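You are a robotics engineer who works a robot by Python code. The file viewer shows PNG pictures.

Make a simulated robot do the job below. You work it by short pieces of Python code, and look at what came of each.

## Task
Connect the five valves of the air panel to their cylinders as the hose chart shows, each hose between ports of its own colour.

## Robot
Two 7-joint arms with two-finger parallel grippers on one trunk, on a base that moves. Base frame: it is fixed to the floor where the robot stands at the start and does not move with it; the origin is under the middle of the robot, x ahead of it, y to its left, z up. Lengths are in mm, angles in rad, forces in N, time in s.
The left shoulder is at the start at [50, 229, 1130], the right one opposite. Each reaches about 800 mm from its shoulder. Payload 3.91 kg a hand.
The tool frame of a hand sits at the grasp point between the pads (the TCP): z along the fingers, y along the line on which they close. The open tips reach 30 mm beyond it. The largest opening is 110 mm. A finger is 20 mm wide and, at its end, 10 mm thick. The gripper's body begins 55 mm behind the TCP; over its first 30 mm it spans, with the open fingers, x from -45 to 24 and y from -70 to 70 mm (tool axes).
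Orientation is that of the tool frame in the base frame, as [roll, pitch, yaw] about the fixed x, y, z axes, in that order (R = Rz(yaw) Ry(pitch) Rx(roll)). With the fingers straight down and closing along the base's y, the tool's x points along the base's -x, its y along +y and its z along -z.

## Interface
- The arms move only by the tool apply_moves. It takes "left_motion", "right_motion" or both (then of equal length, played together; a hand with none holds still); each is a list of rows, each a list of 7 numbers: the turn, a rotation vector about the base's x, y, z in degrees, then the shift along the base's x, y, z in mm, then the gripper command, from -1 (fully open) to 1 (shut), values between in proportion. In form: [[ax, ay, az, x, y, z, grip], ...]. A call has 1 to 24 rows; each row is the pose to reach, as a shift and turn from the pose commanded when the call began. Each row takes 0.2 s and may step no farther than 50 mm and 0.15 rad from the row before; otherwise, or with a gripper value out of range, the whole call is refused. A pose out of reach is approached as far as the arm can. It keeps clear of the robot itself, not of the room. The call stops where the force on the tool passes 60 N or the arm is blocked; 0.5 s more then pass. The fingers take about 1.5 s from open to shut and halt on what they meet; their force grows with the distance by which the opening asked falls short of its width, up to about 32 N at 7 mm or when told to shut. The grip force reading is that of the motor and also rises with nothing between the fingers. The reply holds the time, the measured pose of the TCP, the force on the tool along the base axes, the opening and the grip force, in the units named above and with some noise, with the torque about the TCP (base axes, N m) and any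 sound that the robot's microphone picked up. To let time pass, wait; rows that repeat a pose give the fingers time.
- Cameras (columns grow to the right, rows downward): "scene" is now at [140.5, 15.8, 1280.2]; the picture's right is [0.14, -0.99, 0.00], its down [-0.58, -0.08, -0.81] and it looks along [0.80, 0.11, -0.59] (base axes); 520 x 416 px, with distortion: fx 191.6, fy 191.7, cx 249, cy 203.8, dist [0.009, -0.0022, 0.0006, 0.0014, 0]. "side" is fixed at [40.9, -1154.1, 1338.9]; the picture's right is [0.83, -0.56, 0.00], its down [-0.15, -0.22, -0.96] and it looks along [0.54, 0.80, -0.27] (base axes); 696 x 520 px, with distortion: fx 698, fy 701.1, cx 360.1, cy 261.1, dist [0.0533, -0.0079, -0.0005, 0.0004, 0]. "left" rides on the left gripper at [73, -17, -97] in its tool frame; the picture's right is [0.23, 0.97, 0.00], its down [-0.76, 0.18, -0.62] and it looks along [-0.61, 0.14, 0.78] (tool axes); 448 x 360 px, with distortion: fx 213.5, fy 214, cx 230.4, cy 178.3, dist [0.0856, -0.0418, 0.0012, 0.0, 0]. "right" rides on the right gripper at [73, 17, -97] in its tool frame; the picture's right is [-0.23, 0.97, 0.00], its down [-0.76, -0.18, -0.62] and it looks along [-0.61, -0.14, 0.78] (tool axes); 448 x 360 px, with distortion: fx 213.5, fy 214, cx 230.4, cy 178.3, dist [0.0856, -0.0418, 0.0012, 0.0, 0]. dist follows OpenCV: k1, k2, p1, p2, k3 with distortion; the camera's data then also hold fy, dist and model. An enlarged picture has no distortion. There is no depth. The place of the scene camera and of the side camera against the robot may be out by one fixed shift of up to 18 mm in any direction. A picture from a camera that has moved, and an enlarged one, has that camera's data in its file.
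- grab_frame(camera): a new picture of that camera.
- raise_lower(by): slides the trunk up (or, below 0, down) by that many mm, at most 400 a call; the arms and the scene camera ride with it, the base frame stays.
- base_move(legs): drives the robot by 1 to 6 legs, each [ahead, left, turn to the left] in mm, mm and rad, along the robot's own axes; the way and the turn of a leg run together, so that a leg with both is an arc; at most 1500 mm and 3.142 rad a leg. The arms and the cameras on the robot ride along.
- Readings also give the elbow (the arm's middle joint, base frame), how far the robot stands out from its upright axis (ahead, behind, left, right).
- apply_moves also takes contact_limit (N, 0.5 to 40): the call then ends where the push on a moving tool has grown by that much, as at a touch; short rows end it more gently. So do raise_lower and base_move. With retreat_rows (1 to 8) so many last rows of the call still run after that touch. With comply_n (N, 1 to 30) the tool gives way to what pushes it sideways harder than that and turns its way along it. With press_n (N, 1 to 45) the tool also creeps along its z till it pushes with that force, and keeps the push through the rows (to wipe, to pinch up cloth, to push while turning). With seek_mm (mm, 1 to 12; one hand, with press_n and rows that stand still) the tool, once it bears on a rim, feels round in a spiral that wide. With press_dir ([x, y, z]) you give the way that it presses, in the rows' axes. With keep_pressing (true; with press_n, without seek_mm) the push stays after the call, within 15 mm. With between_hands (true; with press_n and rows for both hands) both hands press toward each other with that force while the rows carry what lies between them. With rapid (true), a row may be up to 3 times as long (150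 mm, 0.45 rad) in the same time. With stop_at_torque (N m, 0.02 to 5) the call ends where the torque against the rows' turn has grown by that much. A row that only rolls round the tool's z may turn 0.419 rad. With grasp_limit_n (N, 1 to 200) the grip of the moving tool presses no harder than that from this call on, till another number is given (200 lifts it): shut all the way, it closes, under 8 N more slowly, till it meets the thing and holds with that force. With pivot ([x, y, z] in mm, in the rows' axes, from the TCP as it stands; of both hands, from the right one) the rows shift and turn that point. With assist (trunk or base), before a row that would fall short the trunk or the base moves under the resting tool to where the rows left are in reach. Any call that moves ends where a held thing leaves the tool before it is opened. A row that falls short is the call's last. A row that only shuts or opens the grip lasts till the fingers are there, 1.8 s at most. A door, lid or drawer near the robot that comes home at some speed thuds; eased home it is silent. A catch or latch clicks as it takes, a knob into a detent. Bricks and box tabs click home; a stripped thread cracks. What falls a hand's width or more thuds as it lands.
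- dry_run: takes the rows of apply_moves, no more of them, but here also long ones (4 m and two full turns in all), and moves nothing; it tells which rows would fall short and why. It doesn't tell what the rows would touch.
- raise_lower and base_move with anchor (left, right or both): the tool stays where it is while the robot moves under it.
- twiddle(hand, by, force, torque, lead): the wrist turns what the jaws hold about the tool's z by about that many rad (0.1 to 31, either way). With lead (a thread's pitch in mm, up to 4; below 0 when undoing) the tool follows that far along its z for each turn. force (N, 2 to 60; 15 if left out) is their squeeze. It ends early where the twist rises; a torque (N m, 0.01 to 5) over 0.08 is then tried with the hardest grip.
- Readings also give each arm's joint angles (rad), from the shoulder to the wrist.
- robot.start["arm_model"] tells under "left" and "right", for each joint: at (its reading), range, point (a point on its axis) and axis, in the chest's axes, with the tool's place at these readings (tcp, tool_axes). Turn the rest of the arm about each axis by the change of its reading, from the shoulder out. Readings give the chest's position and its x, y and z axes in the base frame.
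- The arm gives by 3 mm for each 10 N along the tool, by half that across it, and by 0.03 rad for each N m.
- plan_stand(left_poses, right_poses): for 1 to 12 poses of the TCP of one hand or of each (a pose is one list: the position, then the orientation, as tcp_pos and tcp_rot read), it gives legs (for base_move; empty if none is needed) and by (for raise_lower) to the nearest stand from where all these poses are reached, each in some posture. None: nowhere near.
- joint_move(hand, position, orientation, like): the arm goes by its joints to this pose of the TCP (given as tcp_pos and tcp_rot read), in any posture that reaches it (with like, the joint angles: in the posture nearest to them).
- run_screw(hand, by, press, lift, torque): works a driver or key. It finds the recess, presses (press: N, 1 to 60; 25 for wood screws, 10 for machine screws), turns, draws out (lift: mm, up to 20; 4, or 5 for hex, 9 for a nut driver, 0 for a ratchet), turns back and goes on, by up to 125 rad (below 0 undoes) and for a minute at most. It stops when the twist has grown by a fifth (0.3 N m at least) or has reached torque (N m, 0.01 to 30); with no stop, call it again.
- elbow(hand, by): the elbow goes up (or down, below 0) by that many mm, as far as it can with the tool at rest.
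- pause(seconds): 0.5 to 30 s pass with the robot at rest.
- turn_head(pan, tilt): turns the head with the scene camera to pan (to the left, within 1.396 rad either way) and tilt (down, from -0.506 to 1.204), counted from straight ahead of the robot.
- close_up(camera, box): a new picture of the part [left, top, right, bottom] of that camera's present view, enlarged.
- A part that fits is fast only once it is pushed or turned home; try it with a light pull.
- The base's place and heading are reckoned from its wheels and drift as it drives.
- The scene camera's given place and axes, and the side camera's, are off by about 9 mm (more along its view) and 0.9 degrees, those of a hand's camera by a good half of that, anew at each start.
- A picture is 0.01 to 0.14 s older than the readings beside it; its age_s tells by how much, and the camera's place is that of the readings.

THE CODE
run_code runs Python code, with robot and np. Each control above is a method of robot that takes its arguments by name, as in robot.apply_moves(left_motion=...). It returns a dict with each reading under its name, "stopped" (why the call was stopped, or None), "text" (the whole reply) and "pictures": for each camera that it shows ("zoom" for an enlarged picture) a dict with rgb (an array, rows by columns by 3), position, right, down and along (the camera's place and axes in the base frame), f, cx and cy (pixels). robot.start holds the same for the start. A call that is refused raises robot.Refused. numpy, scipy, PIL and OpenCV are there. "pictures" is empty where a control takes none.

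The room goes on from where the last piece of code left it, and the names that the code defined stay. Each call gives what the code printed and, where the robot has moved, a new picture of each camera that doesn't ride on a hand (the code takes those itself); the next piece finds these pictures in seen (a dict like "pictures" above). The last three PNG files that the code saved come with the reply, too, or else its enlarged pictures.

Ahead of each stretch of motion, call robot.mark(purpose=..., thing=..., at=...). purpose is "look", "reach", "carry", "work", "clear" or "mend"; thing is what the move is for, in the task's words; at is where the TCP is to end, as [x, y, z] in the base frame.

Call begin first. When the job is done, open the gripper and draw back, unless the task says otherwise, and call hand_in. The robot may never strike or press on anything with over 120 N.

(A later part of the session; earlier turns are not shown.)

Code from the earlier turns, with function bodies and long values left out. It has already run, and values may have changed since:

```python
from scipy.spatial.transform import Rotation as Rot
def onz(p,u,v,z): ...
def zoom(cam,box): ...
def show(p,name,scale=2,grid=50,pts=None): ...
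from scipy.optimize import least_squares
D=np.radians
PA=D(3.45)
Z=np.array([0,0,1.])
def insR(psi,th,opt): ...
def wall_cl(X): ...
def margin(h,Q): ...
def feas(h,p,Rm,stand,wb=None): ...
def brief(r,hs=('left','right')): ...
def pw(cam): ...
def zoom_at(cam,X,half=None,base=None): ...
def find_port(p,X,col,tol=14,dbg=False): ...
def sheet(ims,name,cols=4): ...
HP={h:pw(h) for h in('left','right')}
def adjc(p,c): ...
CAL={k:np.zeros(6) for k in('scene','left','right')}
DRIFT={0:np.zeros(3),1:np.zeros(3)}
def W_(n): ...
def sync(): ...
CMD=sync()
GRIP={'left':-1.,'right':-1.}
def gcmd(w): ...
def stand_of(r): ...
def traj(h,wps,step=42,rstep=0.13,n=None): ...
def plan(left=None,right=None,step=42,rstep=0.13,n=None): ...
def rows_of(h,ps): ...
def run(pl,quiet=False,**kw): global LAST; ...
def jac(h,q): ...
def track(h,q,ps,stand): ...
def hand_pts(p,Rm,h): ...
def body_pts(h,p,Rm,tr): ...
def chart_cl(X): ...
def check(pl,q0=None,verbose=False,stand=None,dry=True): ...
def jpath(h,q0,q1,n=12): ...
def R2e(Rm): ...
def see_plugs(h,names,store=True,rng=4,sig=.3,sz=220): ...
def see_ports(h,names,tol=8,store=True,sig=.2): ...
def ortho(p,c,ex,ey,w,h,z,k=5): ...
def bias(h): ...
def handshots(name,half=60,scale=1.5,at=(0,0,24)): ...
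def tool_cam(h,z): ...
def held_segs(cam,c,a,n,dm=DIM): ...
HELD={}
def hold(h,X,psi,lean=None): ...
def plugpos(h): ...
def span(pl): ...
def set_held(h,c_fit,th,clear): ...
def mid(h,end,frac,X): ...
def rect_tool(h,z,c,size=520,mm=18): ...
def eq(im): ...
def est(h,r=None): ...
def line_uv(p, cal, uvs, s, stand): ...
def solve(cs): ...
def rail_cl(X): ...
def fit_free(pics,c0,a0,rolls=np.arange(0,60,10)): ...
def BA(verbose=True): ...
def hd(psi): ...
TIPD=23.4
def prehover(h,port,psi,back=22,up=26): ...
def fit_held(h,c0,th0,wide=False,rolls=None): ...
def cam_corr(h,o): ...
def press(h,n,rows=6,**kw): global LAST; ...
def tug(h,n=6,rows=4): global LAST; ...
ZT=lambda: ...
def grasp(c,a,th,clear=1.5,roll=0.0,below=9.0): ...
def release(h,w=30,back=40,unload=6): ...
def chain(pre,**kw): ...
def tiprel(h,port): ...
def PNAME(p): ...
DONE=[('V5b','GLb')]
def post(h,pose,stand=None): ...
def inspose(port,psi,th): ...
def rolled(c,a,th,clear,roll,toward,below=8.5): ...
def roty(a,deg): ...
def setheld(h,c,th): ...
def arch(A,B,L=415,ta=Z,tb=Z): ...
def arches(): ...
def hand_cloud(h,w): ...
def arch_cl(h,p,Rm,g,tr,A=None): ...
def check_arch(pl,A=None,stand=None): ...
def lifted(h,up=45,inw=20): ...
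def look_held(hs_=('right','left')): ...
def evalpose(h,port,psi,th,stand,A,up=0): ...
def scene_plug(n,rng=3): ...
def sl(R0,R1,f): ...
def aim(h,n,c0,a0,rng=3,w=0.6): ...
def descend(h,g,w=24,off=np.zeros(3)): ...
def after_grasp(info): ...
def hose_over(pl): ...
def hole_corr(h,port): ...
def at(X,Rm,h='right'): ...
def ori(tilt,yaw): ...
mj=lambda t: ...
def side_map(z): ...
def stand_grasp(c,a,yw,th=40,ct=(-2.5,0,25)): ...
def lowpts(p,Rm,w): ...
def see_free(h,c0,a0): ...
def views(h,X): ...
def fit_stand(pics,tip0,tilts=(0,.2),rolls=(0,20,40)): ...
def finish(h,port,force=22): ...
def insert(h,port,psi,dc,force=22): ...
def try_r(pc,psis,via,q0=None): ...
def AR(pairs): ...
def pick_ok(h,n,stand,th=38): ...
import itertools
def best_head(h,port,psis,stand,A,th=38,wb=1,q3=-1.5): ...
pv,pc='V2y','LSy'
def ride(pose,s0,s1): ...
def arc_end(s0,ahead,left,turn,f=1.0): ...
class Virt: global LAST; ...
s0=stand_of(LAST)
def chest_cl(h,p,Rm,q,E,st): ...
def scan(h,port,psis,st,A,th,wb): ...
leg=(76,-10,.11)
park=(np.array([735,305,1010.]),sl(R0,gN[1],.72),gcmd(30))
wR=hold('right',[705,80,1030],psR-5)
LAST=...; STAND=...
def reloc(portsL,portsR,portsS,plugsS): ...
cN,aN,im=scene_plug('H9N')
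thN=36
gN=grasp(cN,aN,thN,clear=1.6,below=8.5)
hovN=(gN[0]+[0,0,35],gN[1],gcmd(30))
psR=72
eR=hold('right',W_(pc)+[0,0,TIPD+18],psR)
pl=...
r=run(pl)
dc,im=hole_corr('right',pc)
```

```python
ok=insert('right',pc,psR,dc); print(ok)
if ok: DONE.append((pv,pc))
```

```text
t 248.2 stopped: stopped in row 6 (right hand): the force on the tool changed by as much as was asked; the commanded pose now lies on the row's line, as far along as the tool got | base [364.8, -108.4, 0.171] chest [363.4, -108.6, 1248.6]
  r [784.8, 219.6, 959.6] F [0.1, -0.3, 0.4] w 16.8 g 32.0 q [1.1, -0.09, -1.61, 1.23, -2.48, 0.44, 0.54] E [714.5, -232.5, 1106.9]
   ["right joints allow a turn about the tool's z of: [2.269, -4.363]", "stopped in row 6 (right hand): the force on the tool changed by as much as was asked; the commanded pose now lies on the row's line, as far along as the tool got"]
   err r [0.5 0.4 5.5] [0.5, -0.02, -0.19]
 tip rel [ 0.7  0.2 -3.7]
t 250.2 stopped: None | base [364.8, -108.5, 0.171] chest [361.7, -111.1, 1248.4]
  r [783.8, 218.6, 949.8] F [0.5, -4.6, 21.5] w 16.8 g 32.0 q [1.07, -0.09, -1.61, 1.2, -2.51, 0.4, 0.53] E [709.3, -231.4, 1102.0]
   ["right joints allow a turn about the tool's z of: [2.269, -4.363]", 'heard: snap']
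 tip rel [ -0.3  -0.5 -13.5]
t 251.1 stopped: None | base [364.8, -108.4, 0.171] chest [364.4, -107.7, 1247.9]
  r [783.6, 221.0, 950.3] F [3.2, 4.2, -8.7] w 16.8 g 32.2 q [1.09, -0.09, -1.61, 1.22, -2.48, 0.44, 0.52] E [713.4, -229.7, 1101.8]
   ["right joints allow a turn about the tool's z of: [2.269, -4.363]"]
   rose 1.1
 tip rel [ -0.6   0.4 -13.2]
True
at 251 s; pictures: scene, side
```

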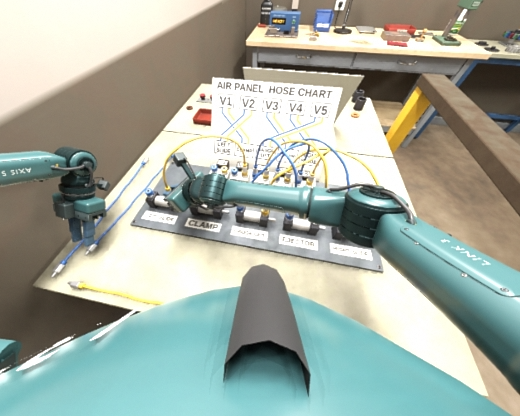

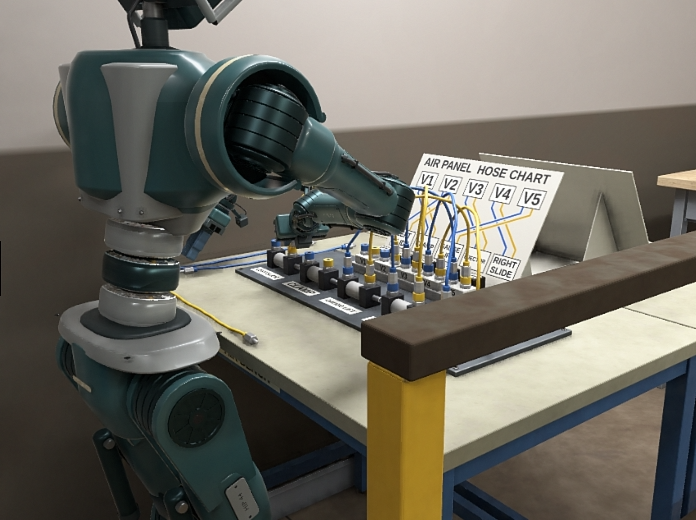

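```python
A1=arches(); A2=AR([('V2b','LSb')]); A3=AR([('V2b','LSb'),('V1y','CLy')])
def scan(h,port,psis,st,A,th,wb,minc=8):
    best=None
    for psi in psis:
        p,Rm=inspose(port,psi,th); Q,E=feas(h,p,Rm,st,wb)
        if len(Q): k=(Q[:,2]<.3)&(E[:,2]>1040); Q=Q[k];E=E[k]
        if len(Q)==0: continue
        m=margin(h,Q).min(1); i=np.argmax(m); cl=arch_cl(h,p,Rm,.5,(0,0,E[i],p-190*Rm[:,2]),A)[0]; sc=min(m[i],.4)*100+min(cl,20)*(1 if cl>=minc else 4)-(0 if cl>=minc else 60)
        if best is None or sc>best[0]: best=(sc,f'{psi}:m{m[i]:.2f}/c{cl}/z{E[i][2]:.0f}/n{len(Q)}')
    return best[1] if best else '--'
for y,yaw in itertools.product((-60,-10,40),(.1,.2,.3,.4)):
    st_=(365,y,yaw,1250)
    print(y,yaw,'| LSb',scan('right','LSb',range(10,46,5),st_,A1,30,1),scan('right','LSb',range(10,46,5),st_,A1,30,-1),'| CLy',scan('right','CLy',range(0,46,5),st_,A2,34,1),'| CLb',scan('right','CLb',range(0,46,5),st_,A3,30,1),'| V1y',[(o[0],o[1]) for o in best_head('left','V1y',range(-99,-50,4),st_,A2,36,q3=-1.6)[:1]],[pick_ok(h,n,st_,34) for h,n in(('left','H1L'),('right','H1R'),('left','H10N'))])
S2=pw('scene'); show(adjc(zoom('scene',[130,100,270,212]),CAL['scene']),'a.png',2); show(zoom('side',[230,140,430,290]),'b.png',1.5)
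```

```text
-60 0.1 | LSb -- -- | CLy 10:m0.20/c37/z1223/n7 | CLb 25:m0.07/c30/z1233/n2 | V1y [(12, -87)] [0.1, 0.19, 0.06]
-60 0.2 | LSb -- 40:m0.07/c11/z1079/n7 | CLy 5:m0.24/c39/z1212/n9 | CLb 20:m0.13/c37/z1224/n4 | V1y [(2, -83)] [0.14, 0.25, 0]
-60 0.3 | LSb 40:m0.06/c11/z1193/n1 35:m0.13/c17/z1080/n12 | CLy 0:m0.30/c40/z1218/n10 | CLb 15:m0.18/c39/z1214/n6 | V1y [(-6, -79)] [0.19, 0.3, 0]
-60 0.4 | LSb 30:m0.09/c24/z1182/n2 35:m0.25/c17/z1084/n16 | CLy 0:m0.32/c40/z1243/n11 | CLb 10:m0.24/c40/z1220/n8 | V1y [(-17, -71)] [0.25, 0.36, 0]
-10 0.1 | LSb -- 35:m0.10/c17/z1058/n8 | CLy 0:m0.23/c40/z1228/n9 | CLb 10:m0.13/c40/z1203/n4 | V1y [(20, -91)] [0.06, 0.27, 0]
-10 0.2 | LSb -- 35:m0.20/c17/z1061/n12 | CLy 0:m0.30/c40/z1237/n10 | CLb 10:m0.17/c40/z1213/n6 | V1y [(12, -87)] [0.11, 0.33, 0]
-10 0.3 | LSb 30:m0.09/c24/z1200/n2 35:m0.30/c17/z1065/n15 | CLy 0:m0.30/c40/z1230/n11 | CLb 5:m0.23/c42/z1218/n8 | V1y [(1, -83)] [0.16, 0.38, 0]
-10 0.4 | LSb 30:m0.15/c24/z1226/n5 35:m0.41/c17/z1070/n17 | CLy 0:m0.28/c40/z1238/n10 | CLb 5:m0.30/c42/z1227/n10 | V1y [(-9, -75)] [0.21, 0.38, 0]
40 0.1 | LSb -- 35:m0.27/c17/z1055/n13 | CLy 0:m0.26/c40/z1258/n9 | CLb 0:m0.17/c40/z1207/n5 | V1y [(29, -95)] [0.06, 0.33, 0]
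40 0.2 | LSb 25:m0.07/c31/z1199/n2 35:m0.37/c17/z1060/n15 | CLy 0:m0.27/c40/z1249/n10 | CLb 0:m0.23/c40/z1216/n8 | V1y [(18, -87)] [0.11, 0.34, 0]
40 0.3 | LSb 25:m0.14/c31/z1225/n5 30:m0.41/c24/z1048/n16 | CLy 0:m0.25/c40/z1239/n8 | CLb 0:m0.28/c40/z1225/n9 | V1y [(8, -83)] [0.16, 0.29, 0]
40 0.4 | LSb 20:m0.19/c37/z1216/n7 20:m0.41/c37/z1063/n16 | CLy 0:m0.23/c40/z1245/n7 | CLb 5:m0.26/c42/z1237/n8 | V1y [(-5, -75)] [0.21, 0.25, 0]
at 251 s; pictures: a.png, b.png
```

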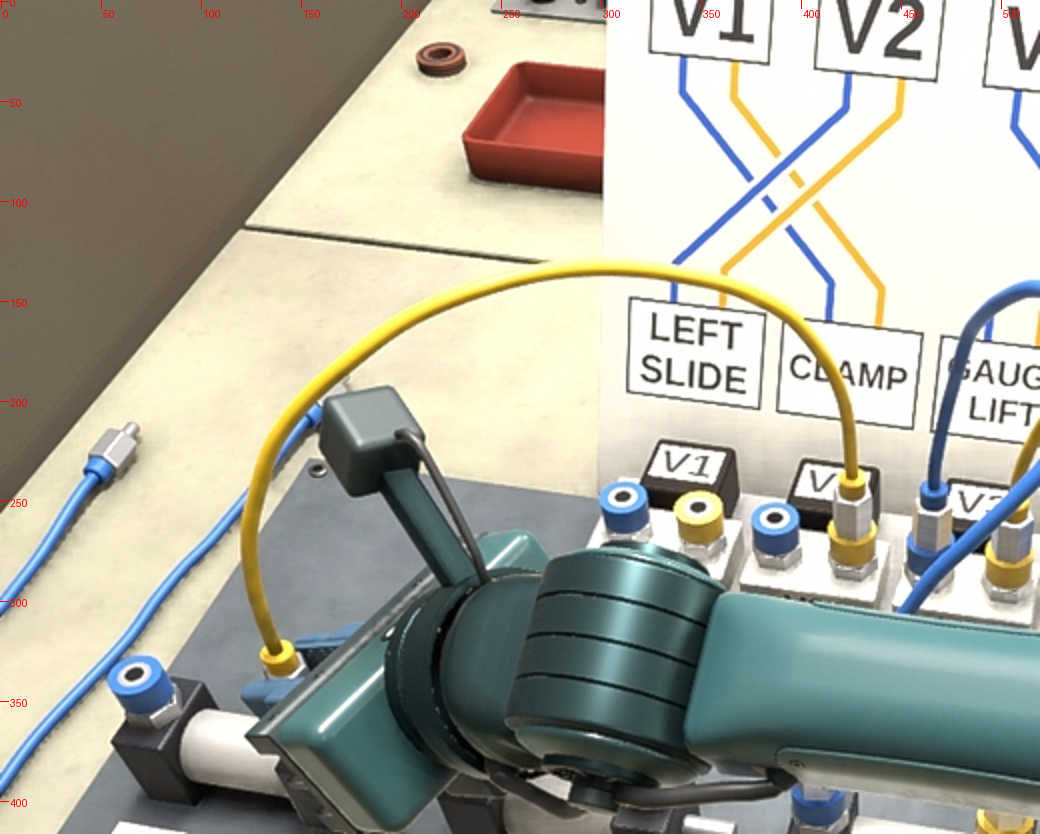

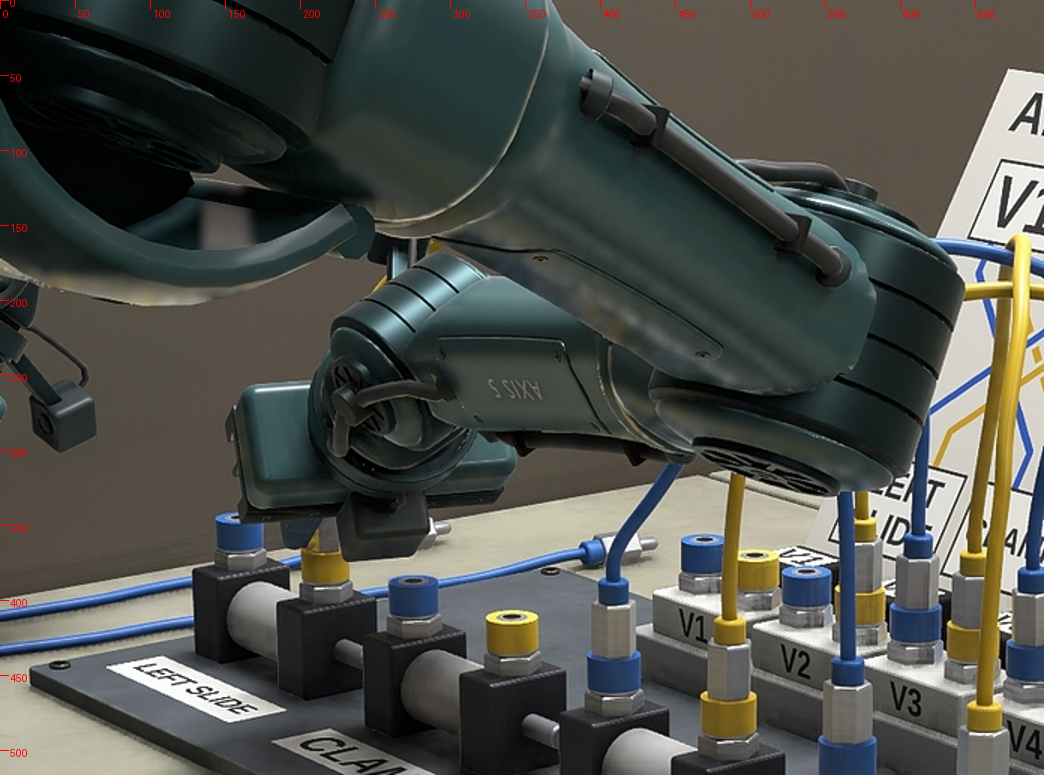

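```python
st=stand_of(LAST)
def lst(h,port,psis,st,A,th,wb=1):
    for psi in psis:
        p,Rm=inspose(port,psi,th); Q,E=feas(h,p,Rm,st,wb)
        if len(Q): k=(Q[:,2]<.3)&(margin(h,Q).min(1)>.15); Q=Q[k];E=E[k]
        if len(Q)==0: continue
        i=np.argmin(np.abs(Q[:,2]+1.7)); cl=arch_cl(h,p,Rm,.5,(0,0,E[i],p-190*Rm[:,2]),A)
        print('  ',port,psi,'q3 range',Q[:,2].min().round(1),Q[:,2].max().round(1),Q[i].round(2).tolist(),E[i].round(),'wall',round(wall_cl(E[i])-65),cl)
lst('left','LSb',range(-70,31,10),st,A1,32); lst('left','CLy',range(-70,21,10),st,A2,32); lst('left','CLb',range(-50,21,10),st,A3,32)
```

```text
LSb -70 q3 range -2.4 0.3 [1.22, 1.16, -1.74, 1.17, -0.35, 1.12, -1.91] [ 456.  422. 1196.] wall 32 (60, 'fing', 'V2y-LSy')
   LSb -60 q3 range -2.3 0.3 [1.17, 1.26, -1.69, 1.34, -0.34, 0.91, -1.83] [ 426.  429. 1201.] wall 22 (56, 'fing', 'V2y-LSy')
   LSb -50 q3 range -2.4 0.3 [1.07, 1.34, -1.61, 1.5, -0.34, 0.68, -1.75] [ 400.  433. 1205.] wall 17 (53, 'fing', 'V2y-LSy')
   LSb -40 q3 range -1.1 0.3 [0.56, 1.38, -1.05, 1.64, -0.54, 0.48, -1.51] [ 370.  432. 1190.] wall 17 (50, 'fing', 'V2y-LSy')
   LSb -30 q3 range -0.8 0.3 [0.28, 1.4, -0.79, 1.77, -0.78, 0.26, -1.22] [ 354.  431. 1188.] wall 17 (48, 'fing', 'V2y-LSy')
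   LSb -20 q3 range -0.6 0.3 [0.1, 1.39, -0.63, 1.89, -1.94, 0.13, 0.01] [ 345.  429. 1183.] wall 18 (47, 'fing', 'V2y-LSy')
   LSb -10 q3 range -0.3 0.3 [-0.17, 1.24, -0.28, 1.98, -2.62, 0.35, 0.63] [ 325.  414. 1140.] wall 32 (47, 'fing', 'V2y-LSy')
   LSb 0 q3 range -0.0 0.3 [-0.25, 0.85, -0.02, 2.06, -2.68, 0.68, 0.41] [ 304.  350. 1044.] wall 94 (43, 'fing', 'V2y-LSy')
   CLy -70 q3 range -2.3 0.3 [1.24, 1.02, -1.78, 1.72, -0.62, 0.49, -1.48] [ 496.  405. 1186.] wall 50 (-2, 'body', 'V2y-LSy')
   CLy -60 q3 range -2.4 0.3 [1.21, 1.07, -1.78, 1.85, -0.84, 0.28, -1.2] [ 482.  411. 1186.] wall 44 (13, 'body', 'V2y-LSy')
   CLy -50 q3 range -2.4 0.3 [1.17, 1.09, -1.77, 1.96, -1.91, 0.14, -0.07] [ 473.  414. 1182.] wall 41 (32, 'body', 'V2y-LSy')
   CLy -40 q3 range -2.4 0.2 [0.81, 1.09, -1.38, 2.05, -2.61, 0.34, 0.58] [ 446.  409. 1140.] wall 44 (47, 'fing', 'V5b-GLb')
   CLy -30 q3 range -0.7 0.1 [0.21, 0.86, -0.7, 2.13, -2.66, 0.67, 0.36] [ 395.  360. 1044.] wall 90 (45, 'fing', 'V5b-GLb')
   CLy 10 q3 range -0.7 -0.4 [0.05, 0.32, -0.66, 2.16, 2.71, 1.27, 0.82] [389. 217. 951.] wall 233 (37, 'fing', 'V5b-GLb')
   CLy 20 q3 range -1.0 -0.5 [0.34, 0.44, -0.99, 2.1, 2.7, 1.57, 1.22] [458. 260. 980.] wall 194 (34, 'fing', 'V5b-GLb')
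   CLb -50 q3 range -2.3 0.3 [1.07, 1.23, -1.62, 1.86, -0.82, 0.26, -1.22] [ 429.  426. 1188.] wall 25 (6, 'body', 'V2y-LSy')
   CLb -40 q3 range -2.3 0.3 [0.99, 1.25, -1.58, 1.97, -1.97, 0.13, -0.01] [ 420.  427. 1185.] wall 24 (13, 'body', 'V2y-LSy')
   CLb -30 q3 range -2.3 0.3 [1.53, 1.17, -2.25, 2.07, 2.69, 0.33, 1.83] [ 458.  425. 1230.] wall 28 (23, 'body', 'V2y-LSy')
   CLb -20 q3 range -0.4 0.2 [-0.0, 0.89, -0.43, 2.14, -2.68, 0.66, 0.38] [ 351.  362. 1046.] wall 86 (34, 'fing', 'V2y-LSy')
   CLb 20 q3 range -0.5 -0.2 [-0.02, 0.34, -0.48, 2.17, 2.71, 1.27, 0.83] [370. 221. 952.] wall 227 (35, 'body', 'V1y-CLy')
at 251 s; pictures: none, as the robot has not moved
```

```python
def pinch(X,psi,th=32,a=None,ct=(0,0,20)):
    Rm=insR(D(psi)+PA,D(th),'B')
    if a is not None: Rm=Rot.align_vectors([a],[-Z])[0].as_matrix()@Rm
    return np.array(X,float)-Rm@np.array(ct,float),Rm
def tiltR(psi,tilt,h='left'):
    """held plug tilted by 'tilt' deg from stem-down, hose leaving toward heading psi"""
    a=HELD[h][1]; return insR(D(psi)+PA,np.arctan2(a[2],-a[0])+D(tilt),'B')
cN2,aN2,im=aim('left','H9N',cN,aN); sheet([im],'a.png',1); print(aN2, np.degrees(np.arctan2(-aN2[1],-aN2[0])-PA))
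gN=grasp(cN2,aN2,thN,clear=1.6,below=8.5); setheld('left',(-0.1,29.3),36)
pre,out=release('right',w=28,unload=3); R0=CMD['right'][1]
psP=62; wait=pinch([650,20,945],psP)+(gcmd(45),)
WR=[out,(np.array([735,125,995.]),sl(R0,wait[1],.4),gcmd(35)),wait]
plR=chain({'right':pre},right=WR,step=32,rstep=.11); qR=check(plR); check_arch(plR)
q0={'left':track('left',LAST['left_joint angles'],[(*gN,1)],stand_of(LAST))[-1][0],'right':qR['right']}
with Virt({'left':gN,'right':wait},{'left':1.0,'right':gcmd(45)},q0,stand_of(LAST)):
    WL=[lifted('left',45,4),at([595,400,1010],tiltR(-10,72),'left'),at([590,385,1135],tiltR(-15,58),'left'),at([585,365,1220],tiltR(-22,50),'left'),at([592,300,1252],tiltR(-40,47),'left'),at([612,205,1252],tiltR(-58,47),'left'),at([620,165,1244],tiltR(-62,47),'left')]
    p2=plan(left=WL,step=30,rstep=.1); qL=check(p2,dry=False,verbose=True)
```

```text
aim l H9N [ 0.7 -1.9] yaw -0.1 z err -1.7
[-1.  0.  0.] -5.990816830891564
rows 13 arm-arm 145@0
 r err 40.6 margin 0.04(j5@10) wall 286 rail 158 chart 135 chest -6 lowest 875 q_end [-0.41, 0.0, -0.58, 2.28, -2.82, 1.2, -0.4] E [ 346.  -333.3  956.4]
 dry: right hand would fall short: row 10, 11, 12, 13 (row 10: joint 5 at its end (1 is at the shoulder); short by 7.0 mm and 0.0 rad; another posture of the arm reaches the last pose; with assist the robot looks for a place from which the rows are in reach)
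 arch r [9, 13, 13, 12, 26, 32, 40, 49, 66, 84, 96, 109, 117] (9, 'fing', 'V2y-LSy')
rows 22 arm-arm 230@21
 l err 0.3 margin 0.04(j6@9) wall 10 rail 733 chart 135 chest 115 lowest 906 q_end [-0.03, 2.28, 0.59, 2.17, -0.66, 1.42, -0.39] E [ 357.1  356.  1456.5]
     [1.39, 1.1, -1.99, 1.4, -1.5, 1.61, 0.08] 0.0 [ 478.   417.1 1211.8]
     [1.45, 1.14, -1.97, 1.45, -1.5, 1.68, 0.09] 0.0 [ 469.7  421.1 1222.8]
     [1.53, 1.22, -1.95, 1.56, -1.52, 1.7, 0.1] 0.0 [ 445.7  428.6 1235.3]
     [1.6, 1.32, -1.92, 1.68, -1.54, 1.72, 0.11] 0.0 [ 417.8  434.1 1244.1]
     [1.67, 1.41, -1.89, 1.79, -1.56, 1.75, 0.11] 0.0 [ 390.7  436.7 1248.9]
     [1.74, 1.48, -1.85, 1.88, -1.56, 1.78, 0.1] 0.0 [ 366.8  437.1 1250.4]
     [1.81, 1.53, -1.81, 1.93, -1.54, 1.83, 0.09] 0.0 [ 352.   436.4 1250.7]
     [1.87, 1.57, -1.76, 1.97, -1.51, 1.88, 0.07] 0.0 [ 340.9  435.4 1250.3]
     [1.91, 1.59, -1.69, 1.99, -1.47, 1.92, 0.06] 0.0 [ 333.2  434.4 1249.8]
     [1.87, 1.61, -1.54, 2.01, -1.43, 1.96, 0.05] 0.3 [ 328.3  433.7 1250.9]
     [0.73, 1.69, -0.37, 2.01, -1.32, 1.9, 0.01] 0.3 [ 315.6  429.6 1282.1]
     [0.6, 1.78, -0.19, 2.0, -1.23, 1.86, -0.04] 0.2 [ 304.6  423.  1309. ]
     [0.57, 1.85, -0.12, 1.99, -1.14, 1.84, -0.09] 0.1 [ 294.8  415.4 1329.9]
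     [0.53, 1.9, -0.04, 1.99, -1.07, 1.81, -0.15] 0.1 [ 291.1  409.9 1344.3]
     [0.47, 1.94, 0.05, 2.0, -1.0, 1.79, -0.21] 0.0 [ 292.4  405.3 1357.7]
     [0.4, 1.97, 0.13, 2.03, -0.94, 1.76, -0.25] 0.0 [ 295.6  401.5 1369.1]
     [0.34, 2.0, 0.21, 2.06, -0.89, 1.72, -0.29] 0.0 [ 301.   398.5 1378.9]
     [0.24, 2.05, 0.31, 2.1, -0.83, 1.66, -0.32] 0.0 [ 310.8  392.2 1395.8]
     [0.15, 2.11, 0.4, 2.12, -0.77, 1.59, -0.36] 0.0 [ 322.6  382.9 1415.5]
     [0.07, 2.18, 0.49, 2.13, -0.72, 1.53, -0.4] 0.0 [ 336.2  372.1 1434.3]
     [0.0, 2.25, 0.55, 2.16, -0.67, 1.45, -0.39] 0.0 [ 350.1  360.4 1451. ]
     [-0.03, 2.28, 0.59, 2.17, -0.66, 1.42, -0.39] 0.0 [ 357.1  356.  1456.5]
at 251 s; pictures: scene, side, a.png
```

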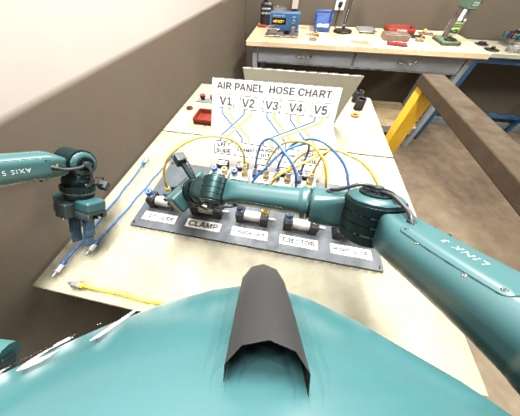

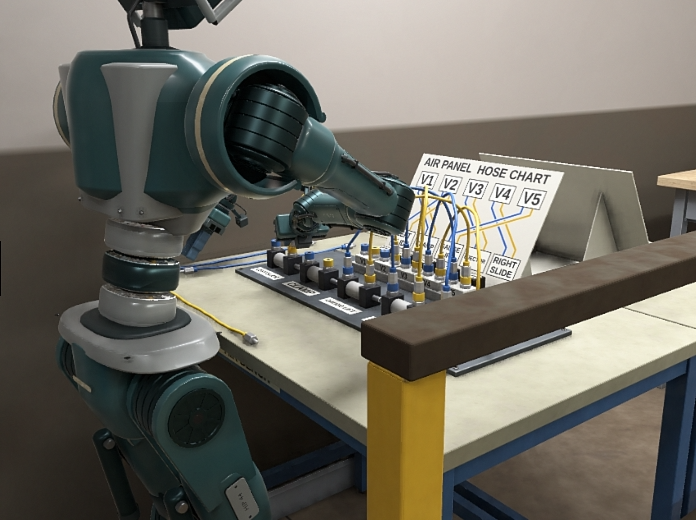

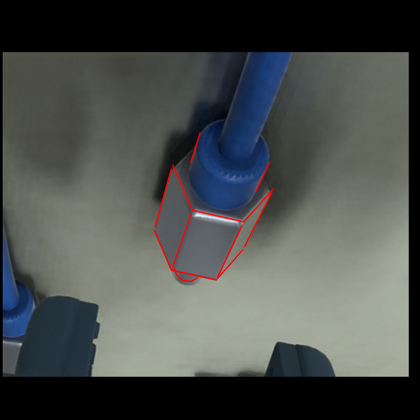

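```python
for psP,Xw in((75,[665,45,945]),(82,[668,45,945]),(88,[672,45,945])):
    wait=pinch(Xw,psP,36)+(gcmd(45),)
    WR=[out,(np.array([740,130,995.]),sl(R0,wait[1],.6),gcmd(35)),wait]
    plR=chain({'right':pre},right=WR,step=32,rstep=.11); print(psP); qR=check(plR); check_arch(plR)
def Fpos(p,Rm,h='left',off=84):
    hz=-Rm@HELD[h][1]*[1,1,0]; return p+Rm@HELD[h][0]+hz/np.linalg.norm(hz)*off
with Virt({'left':gN,'right':wait},{'left':1.0,'right':gcmd(45)},{'left':q0['left'],'right':qR['right']},stand_of(LAST)):
    WL=[lifted('left',45,10),at([665,400,1005],tiltR(-3,66),'left'),at([730,380,1135],tiltR(8,50),'left'),at([742,352,1235],tiltR(20,44),'left'),at([675,322,1260],tiltR(25,44),'left'),at([625,225,1260],tiltR(8,44),'left'),at([598,135,1248],tiltR(-25,44),'left')]
    p2=plan(left=WL,step=30,rstep=.1); qL=check(p2,dry=False,verbose=True); check_arch(p2)
    print([Fpos(*t[:2]).round().tolist() for t in p2['left']][10:])
```

```text
75
rows 13 arm-arm 145@0
 r err 0.2 margin 0.12(j5@12) wall 286 rail 89 chart 135 chest 58 lowest 946 q_end [0.78, 0.5, -1.48, 2.15, -2.75, 0.83, 0.53] E [ 671.4 -418.8 1048. ]
 dry: every row is in reach
 arch r [9, 13, 13, 12, 23, 30, 32, 37, 46, 61, 77, 94, 101] (9, 'fing', 'V2y-LSy')
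82
rows 12 arm-arm 145@0
 r err 0.0 margin 0.25(j5@11) wall 286 rail 88 chart 135 chest 81 lowest 946 q_end [1.01, 0.52, -1.67, 2.11, -2.62, 0.64, 0.54] E [ 708.1 -418.8 1097.5]
 dry: every row is in reach
 arch r [9, 13, 13, 12, 26, 27, 29, 36, 48, 66, 83, 91] (9, 'fing', 'V2y-LSy')
88
rows 12 arm-arm 145@0
 r err 0.0 margin 0.31(j2@0) wall 286 rail 97 chart 135 chest 102 lowest 946 q_end [1.13, 0.52, -1.76, 2.06, -2.44, 0.5, 0.41] E [ 723.9 -416.1 1126.3]
 dry: every row is in reach
 arch r [9, 13, 13, 12, 26, 26, 25, 30, 41, 57, 73, 78] (9, 'fing', 'V2y-LSy')
rows 28 arm-arm 200@27
 l err 0.2 margin 0.11(j6@17) wall 16 rail 711 chart 135 chest 63 lowest 906 q_end [2.62, 1.07, -1.8, 2.29, -0.84, 1.64, 0.69] E [ 414.1  399.7 1390.3]
     [1.39, 1.1, -1.99, 1.4, -1.5, 1.62, 0.08] 0.0 [ 478.5  416.9 1211.7]
     [1.45, 1.12, -1.97, 1.43, -1.5, 1.68, 0.08] 0.0 [ 474.2  419.5 1221.9]
     [1.52, 1.18, -1.94, 1.51, -1.5, 1.69, 0.11] 0.0 [ 458.5  425.2 1233.2]
     [1.58, 1.24, -1.91, 1.57, -1.51, 1.68, 0.13] 0.0 [ 443.   429.4 1241.8]
     [1.63, 1.28, -1.87, 1.63, -1.51, 1.67, 0.16] 0.0 [ 430.1  432.1 1248.2]
     [1.68, 1.32, -1.83, 1.67, -1.52, 1.66, 0.18] 0.0 [ 419.1  433.9 1253.1]
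     [1.72, 1.33, -1.8, 1.69, -1.51, 1.67, 0.21] 0.0 [ 413.7  434.5 1257.6]
     [1.77, 1.32, -1.76, 1.69, -1.5, 1.68, 0.26] 0.0 [ 415.8  434.  1262.8]
     [1.81, 1.31, -1.73, 1.69, -1.49, 1.7, 0.31] 0.0 [ 420.1  433.1 1268.5]
     [1.85, 1.29, -1.71, 1.68, -1.48, 1.71, 0.36] 0.0 [ 424.5  431.9 1274.7]
     [1.9, 1.27, -1.68, 1.68, -1.47, 1.73, 0.42] 0.0 [ 427.3  430.8 1281.3]
     [1.95, 1.26, -1.66, 1.68, -1.46, 1.76, 0.49] 0.0 [ 430.5  429.2 1289.2]
     [2.01, 1.23, -1.65, 1.67, -1.45, 1.8, 0.56] 0.0 [ 436.1  426.5 1299.6]
     [2.09, 1.19, -1.66, 1.65, -1.43, 1.83, 0.63] 0.0 [ 441.6  422.8 1312.4]
     [2.17, 1.15, -1.69, 1.65, -1.41, 1.85, 0.73] 0.1 [ 445.2  418.3 1327.3]
     [2.29, 1.17, -1.76, 1.71, -1.35, 1.88, 0.82] 0.1 [ 432.2  418.6 1336.4]
     [2.43, 1.21, -1.86, 1.8, -1.3, 1.89, 0.89] 0.2 [ 412.   420.5 1341. ]
     [2.57, 1.24, -1.97, 1.9, -1.23, 1.9, 0.95] 0.2 [ 394.6  421.1 1344.4]
     [2.66, 1.24, -2.02, 1.99, -1.17, 1.88, 0.95] 0.1 [ 386.3  420.2 1348.5]
     [2.7, 1.23, -2.02, 2.06, -1.1, 1.85, 0.97] 0.0 [ 384.4  418.2 1354.3]
     [2.71, 1.2, -1.99, 2.12, -1.04, 1.83, 0.99] 0.0 [ 386.4  415.3 1361.7]
     [2.7, 1.18, -1.95, 2.17, -0.99, 1.8, 0.97] 0.0 [ 389.8  412.4 1368.4]
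     [2.7, 1.15, -1.92, 2.2, -0.95, 1.77, 0.93] 0.0 [ 393.4  410.  1373.6]
     [2.68, 1.13, -1.88, 2.23, -0.91, 1.74, 0.89] 0.0 [ 397.6  407.4 1378.6]
     [2.67, 1.11, -1.85, 2.26, -0.88, 1.7, 0.84] 0.0 [ 402.2  404.8 1383.2]
     [2.65, 1.09, -1.82, 2.28, -0.86, 1.67, 0.79] 0.0 [ 407.1  402.3 1387. ]
     [2.63, 1.07, -1.8, 2.29, -0.84, 1.65, 0.72] 0.0 [ 411.9  400.4 1389.7]
     [2.62, 1.07, -1.8, 2.29, -0.84, 1.64, 0.69] 0.0 [ 414.1  399.7 1390.3]
 arch l [134, 133, 138, 145, 149, 151, 156, 161, 166, 167, 171, 181, 193, 206, 218, 231, 244, 251, 252, 254, 259, 265, 271, 274, 276, 277, 277, 276] (133, 'body', 'V2y-LSy')
[[809.0, 397.0, 1123.0], [814.0, 396.0, 1151.0], [817.0, 394.0, 1180.0], [819.0, 391.0, 1208.0], [819.0, 386.0, 1235.0], [797.0, 377.0, 1250.0], [769.0, 370.0, 1257.0], [745.0, 355.0, 1260.0], [731.0, 325.0, 1260.0], [720.0, 293.0, 1260.0], [711.0, 259.0, 1260.0], [705.0, 228.0, 1260.0], [699.0, 201.0, 1259.0], [693.0, 175.0, 1257.0], [687.0, 151.0, 1255.0], [682.0, 130.0, 1252.0], [678.0, 111.0, 1249.0], [676.0, 104.0, 1248.0]]
at 251 s; pictures: scene, side
```

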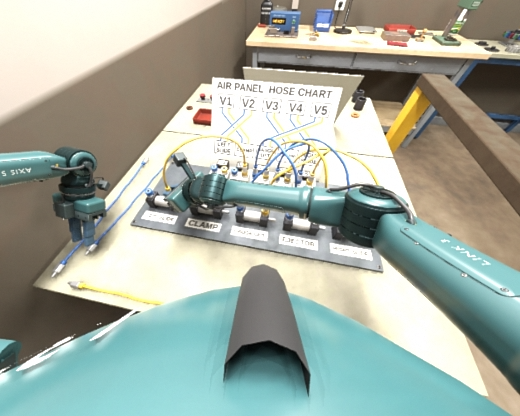

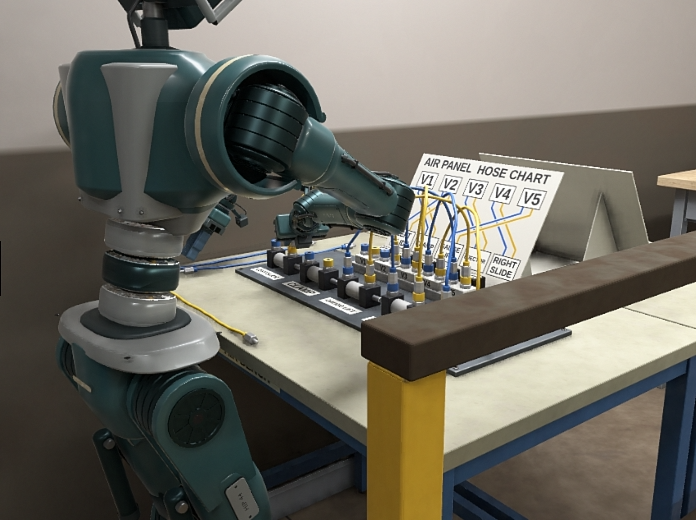

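```python
psP=83; wait=pinch([666,75,945],psP,36)+(gcmd(45),)
WR=[out,(np.array([738,140,990.]),sl(R0,wait[1],.6),gcmd(35)),wait]
plR=chain({'right':pre},right=WR,step=32,rstep=.11)['right']
seq=descend('left',gN,25); hl=[(*CMD['left'],GRIP['left'])]*3
pl={'right':plR,'left':(hl+seq+[seq[-1]]*20)[:len(plR)]}; check(pl); check_arch(pl)
robot.mark(purpose='reach',thing='near plug of the next blue hose',at=gN[0].round().tolist())
r=run(pl); CMD['right']=est('right')
after_grasp({'left':(cN2,thN)})
```

```text
rows 12 arm-arm 144@3
 r err 0.0 margin 0.26(j5@11) wall 286 rail 118 chart 135 chest 87 lowest 946 q_end [1.03, 0.42, -1.67, 2.03, -2.6, 0.65, 0.55] E [ 716.4 -387.8 1095.6]
 l err 0.0 margin 0.34(j6@0) wall 32 rail 769 chart 135 chest 304 lowest 894 q_end [1.36, 1.09, -1.99, 1.38, -1.5, 1.59, 0.07] E [ 481.1  415.3 1207. ]
 dry: every row is in reach
 arch r [9, 13, 13, 12, 23, 31, 30, 39, 50, 64, 80, 87] (9, 'fing', 'V2y-LSy')
 arch l [139, 139, 139, 137, 134, 132, 132, 132, 132, 132, 132, 132] (132, 'fore', 'V2y-LSy')
t 254.3 stopped: None | base [364.8, -108.4, 0.171] chest [364.2, -108.9, 1249.9]
  r [665.0, 57.5, 961.3] F [-0.7, 0.1, 0.3] w 44.9 g 0.0 q [1.03, 0.42, -1.67, 2.04, -2.6, 0.64, 0.56] E [716.2, -386.8, 1100.7]
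  l [614.7, 408.3, 881.2] F [-0.6, 0.2, -0.2] w 16.9 g 32.2 q [1.35, 1.09, -1.98, 1.36, -1.5, 1.59, 0.06] E [479.8, 410.4, 1204.8]
   ["left joints allow a turn about the tool's z of: [2.967, -2.967]", "right joints allow a turn about the tool's z of: [3.316, -4.014]"]
   err r [-1.3 -0.2  4.9] [0.48, 0.33, 0.14]
   err l [ 0.1  0.9 -1. ] [-0.08, 0.15, 0.03]
 held l c [ 0.2  0.  29.1] tilt 36.3 yaw -0.2 roll -0.0 score 3.13 tip [-18.7  -0.1  43. ]
  expected [-0.1  0.  29.1] -> held [ 0.3 -0.  28.9] far corner below centre 9.0 depth 6.6
at 254 s; pictures: scene, side, a.png
```

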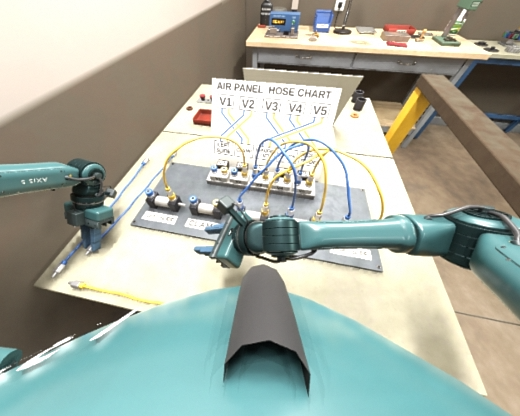

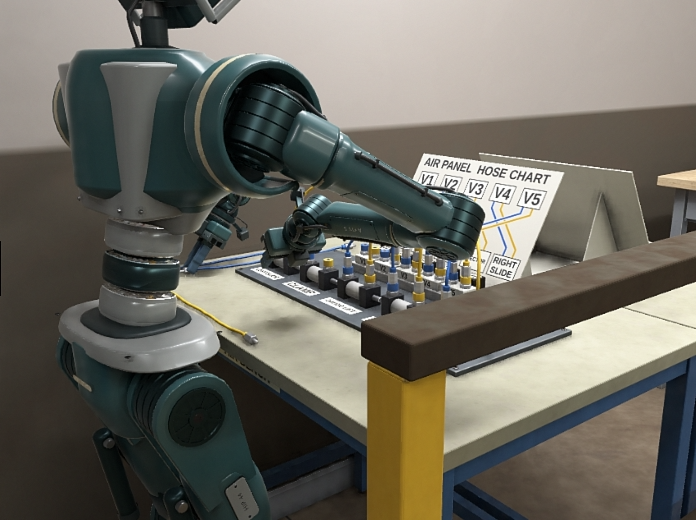

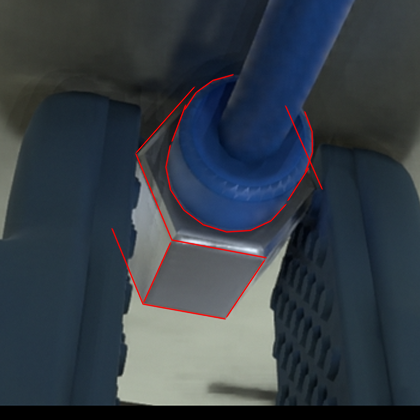

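```python
WL1=[lifted('left',45,10),at([665,402,1005],tiltR(-3,64),'left'),at([722,390,1125],tiltR(6,47),'left'),at([730,378,1215],tiltR(14,39),'left')]
p1=plan(left=WL1,step=34,rstep=.11); q1=check(p1)
def hang2(zend=1234):
    return [at([700,372,1258],tiltR(16,37),'left'),at([640,345,1266],tiltR(14,37),'left'),at([607,280,1266],tiltR(0,38),'left'),at([594,212,1256],tiltR(-18,39),'left'),at([592,182,zend],tiltR(-25,40),'left')]
with Virt({'left':WL1[-1]},{},q1,stand_of(LAST)):
    p2=plan(left=hang2(),step=20,rstep=.07); q2=check(p2,dry=False,verbose=True)
    print([Fpos(*t[:2]).round().tolist() for t in p2['left']])
```

```text
rows 14 arm-arm 248@0
 l err 0.0 margin 0.23(j6@13) wall 15 rail 769 chart 135 chest 306 lowest 907 q_end [2.05, 1.3, -1.57, 1.76, -1.51, 1.78, 0.58] E [ 412.2  430.  1296.7]
 dry: every row is in reach
rows 18 arm-arm 199@17
 l err 0.1 margin 0.07(j6@8) wall 15 rail 753 chart 135 chest 97 lowest 1207 q_end [2.65, 1.31, -1.84, 2.36, -0.94, 1.7, 0.57] E [ 373.4  424.5 1333.6]
     [2.08, 1.3, -1.57, 1.76, -1.5, 1.8, 0.59] 0.0 [ 411.   429.8 1299. ]
     [2.14, 1.3, -1.58, 1.76, -1.48, 1.83, 0.6] 0.0 [ 407.7  429.4 1303.7]
     [2.21, 1.32, -1.61, 1.78, -1.46, 1.86, 0.63] 0.0 [ 401.   429.4 1307.6]
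     [2.3, 1.35, -1.66, 1.83, -1.43, 1.89, 0.65] 0.0 [ 388.9  430.3 1307.2]
     [2.41, 1.38, -1.73, 1.89, -1.4, 1.91, 0.67] 0.1 [ 376.4  431.  1305.4]
     [2.54, 1.41, -1.84, 1.95, -1.36, 1.92, 0.69] 0.1 [ 364.6  431.2 1303.5]
     [2.7, 1.43, -1.96, 2.0, -1.32, 1.93, 0.71] 0.1 [ 354.6  430.9 1302. ]
     [2.78, 1.44, -2.02, 2.05, -1.26, 1.94, 0.69] 0.0 [ 349.7  430.8 1301. ]
     [2.81, 1.44, -2.01, 2.1, -1.21, 1.94, 0.7] 0.0 [ 348.3  430.6 1301.4]
     [2.8, 1.44, -1.99, 2.14, -1.16, 1.93, 0.7] 0.0 [ 348.8  430.2 1303.8]
     [2.79, 1.42, -1.95, 2.17, -1.11, 1.91, 0.69] 0.0 [ 350.6  429.6 1307.6]
     [2.77, 1.41, -1.92, 2.2, -1.07, 1.9, 0.67] 0.0 [ 352.7  429.1 1311.2]
     [2.75, 1.4, -1.9, 2.22, -1.03, 1.87, 0.65] 0.0 [ 355.1  428.5 1314.8]
     [2.73, 1.38, -1.87, 2.25, -1.0, 1.85, 0.63] 0.0 [ 358.   427.8 1318.6]
     [2.71, 1.36, -1.85, 2.27, -0.97, 1.81, 0.61] 0.0 [ 361.6  426.9 1323.2]
     [2.69, 1.34, -1.84, 2.3, -0.95, 1.77, 0.59] 0.0 [ 366.3  425.7 1328.7]
     [2.66, 1.32, -1.84, 2.34, -0.94, 1.72, 0.57] 0.0 [ 371.   424.9 1332.1]
     [2.65, 1.31, -1.84, 2.36, -0.94, 1.7, 0.57] 0.0 [ 373.4  424.5 1333.6]
[[807.0, 403.0, 1222.0], [798.0, 403.0, 1239.0], [786.0, 401.0, 1254.0], [769.0, 397.0, 1260.0], [752.0, 389.0, 1263.0], [735.0, 381.0, 1265.0], [719.0, 369.0, 1266.0], [709.0, 348.0, 1266.0], [701.0, 326.0, 1266.0], [695.0, 303.0, 1266.0], [690.0, 280.0, 1266.0], [686.0, 259.0, 1265.0], [683.0, 239.0, 1263.0], [679.0, 220.0, 1261.0], [676.0, 200.0, 1258.0], [674.0, 179.0, 1252.0], [671.0, 159.0, 1239.0], [670.0, 151.0, 1234.0]]
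at 254 s; pictures: scene, side
```

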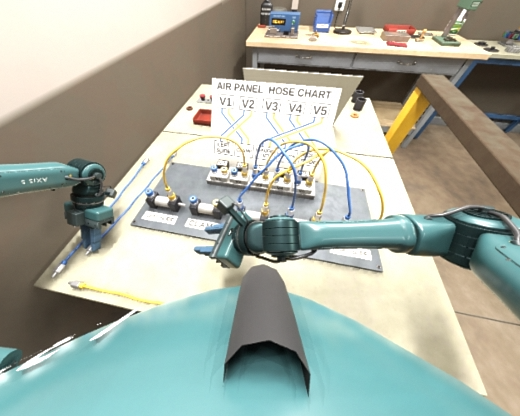

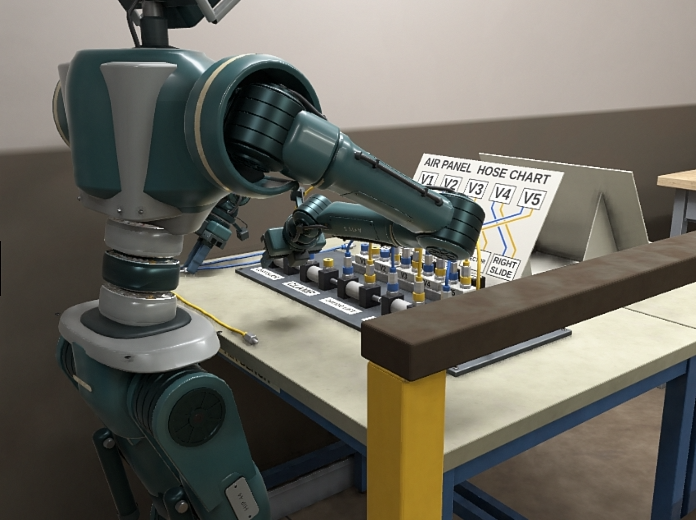

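```python
robot.mark(purpose='carry',thing='blue hose, lifted to bring its far plug within reach',at=hang2()[-1][0].round().tolist())
r=run(p1); print('wall',wall_cl(np.array(r['left_elbow']))-65)
o=look_held(('left',))
show(adjc(zoom('scene',[60,60,260,220]),CAL['scene']),'b.png',1.8)
Q,E=feas('left',*CMD['left'],stand_of(LAST),1); k=(Q[:,2]<-.5)&(Q[:,0]>1); print(np.c_[Q,E][k].round(2).tolist())
```

```text
t 257.6 stopped: None | base [364.8, -108.5, 0.171] chest [364.2, -108.9, 1249.6]
  l [721.9, 375.5, 1242.5] F [-0.6, 0.3, -0.9] w 16.9 g 32.5 q [2.02, 1.3, -1.53, 1.75, -1.52, 1.79, 0.58] E [414.2, 429.2, 1298.3]
   ["left joints allow a turn about the tool's z of: [3.491, -2.269]"]
   err l [ 0.4  1.3 -0.5] [0.17, -0.03, -0.16]
wall 21.651999999999987
 held l c [-0.7  0.3 30.4] tilt 35.4 yaw -0.2 roll 0.0 score 3.94 tip [-19.8   0.2  44. ]
[[1.51, 1.25, -0.91, 1.76, -1.64, 1.95, 0.58, 437.18, 429.42, 1254.98], [1.7, 1.28, -1.14, 1.76, -1.59, 1.89, 0.59, 426.66, 430.69, 1271.17], [1.93, 1.3, -1.42, 1.76, -1.53, 1.82, 0.59, 416.93, 430.57, 1287.9], [2.17, 1.3, -1.71, 1.76, -1.48, 1.75, 0.58, 408.06, 429.06, 1305.03], [2.4, 1.28, -1.99, 1.76, -1.43, 1.68, 0.57, 400.12, 426.15, 1322.43], [2.59, 1.25, -2.23, 1.76, -1.37, 1.61, 0.56, 393.15, 421.88, 1339.97], [2.73, 1.2, -2.42, 1.76, -1.32, 1.55, 0.55, 387.23, 416.29, 1357.52]]
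at 258 s; pictures: scene, side, a.png, b.png
```

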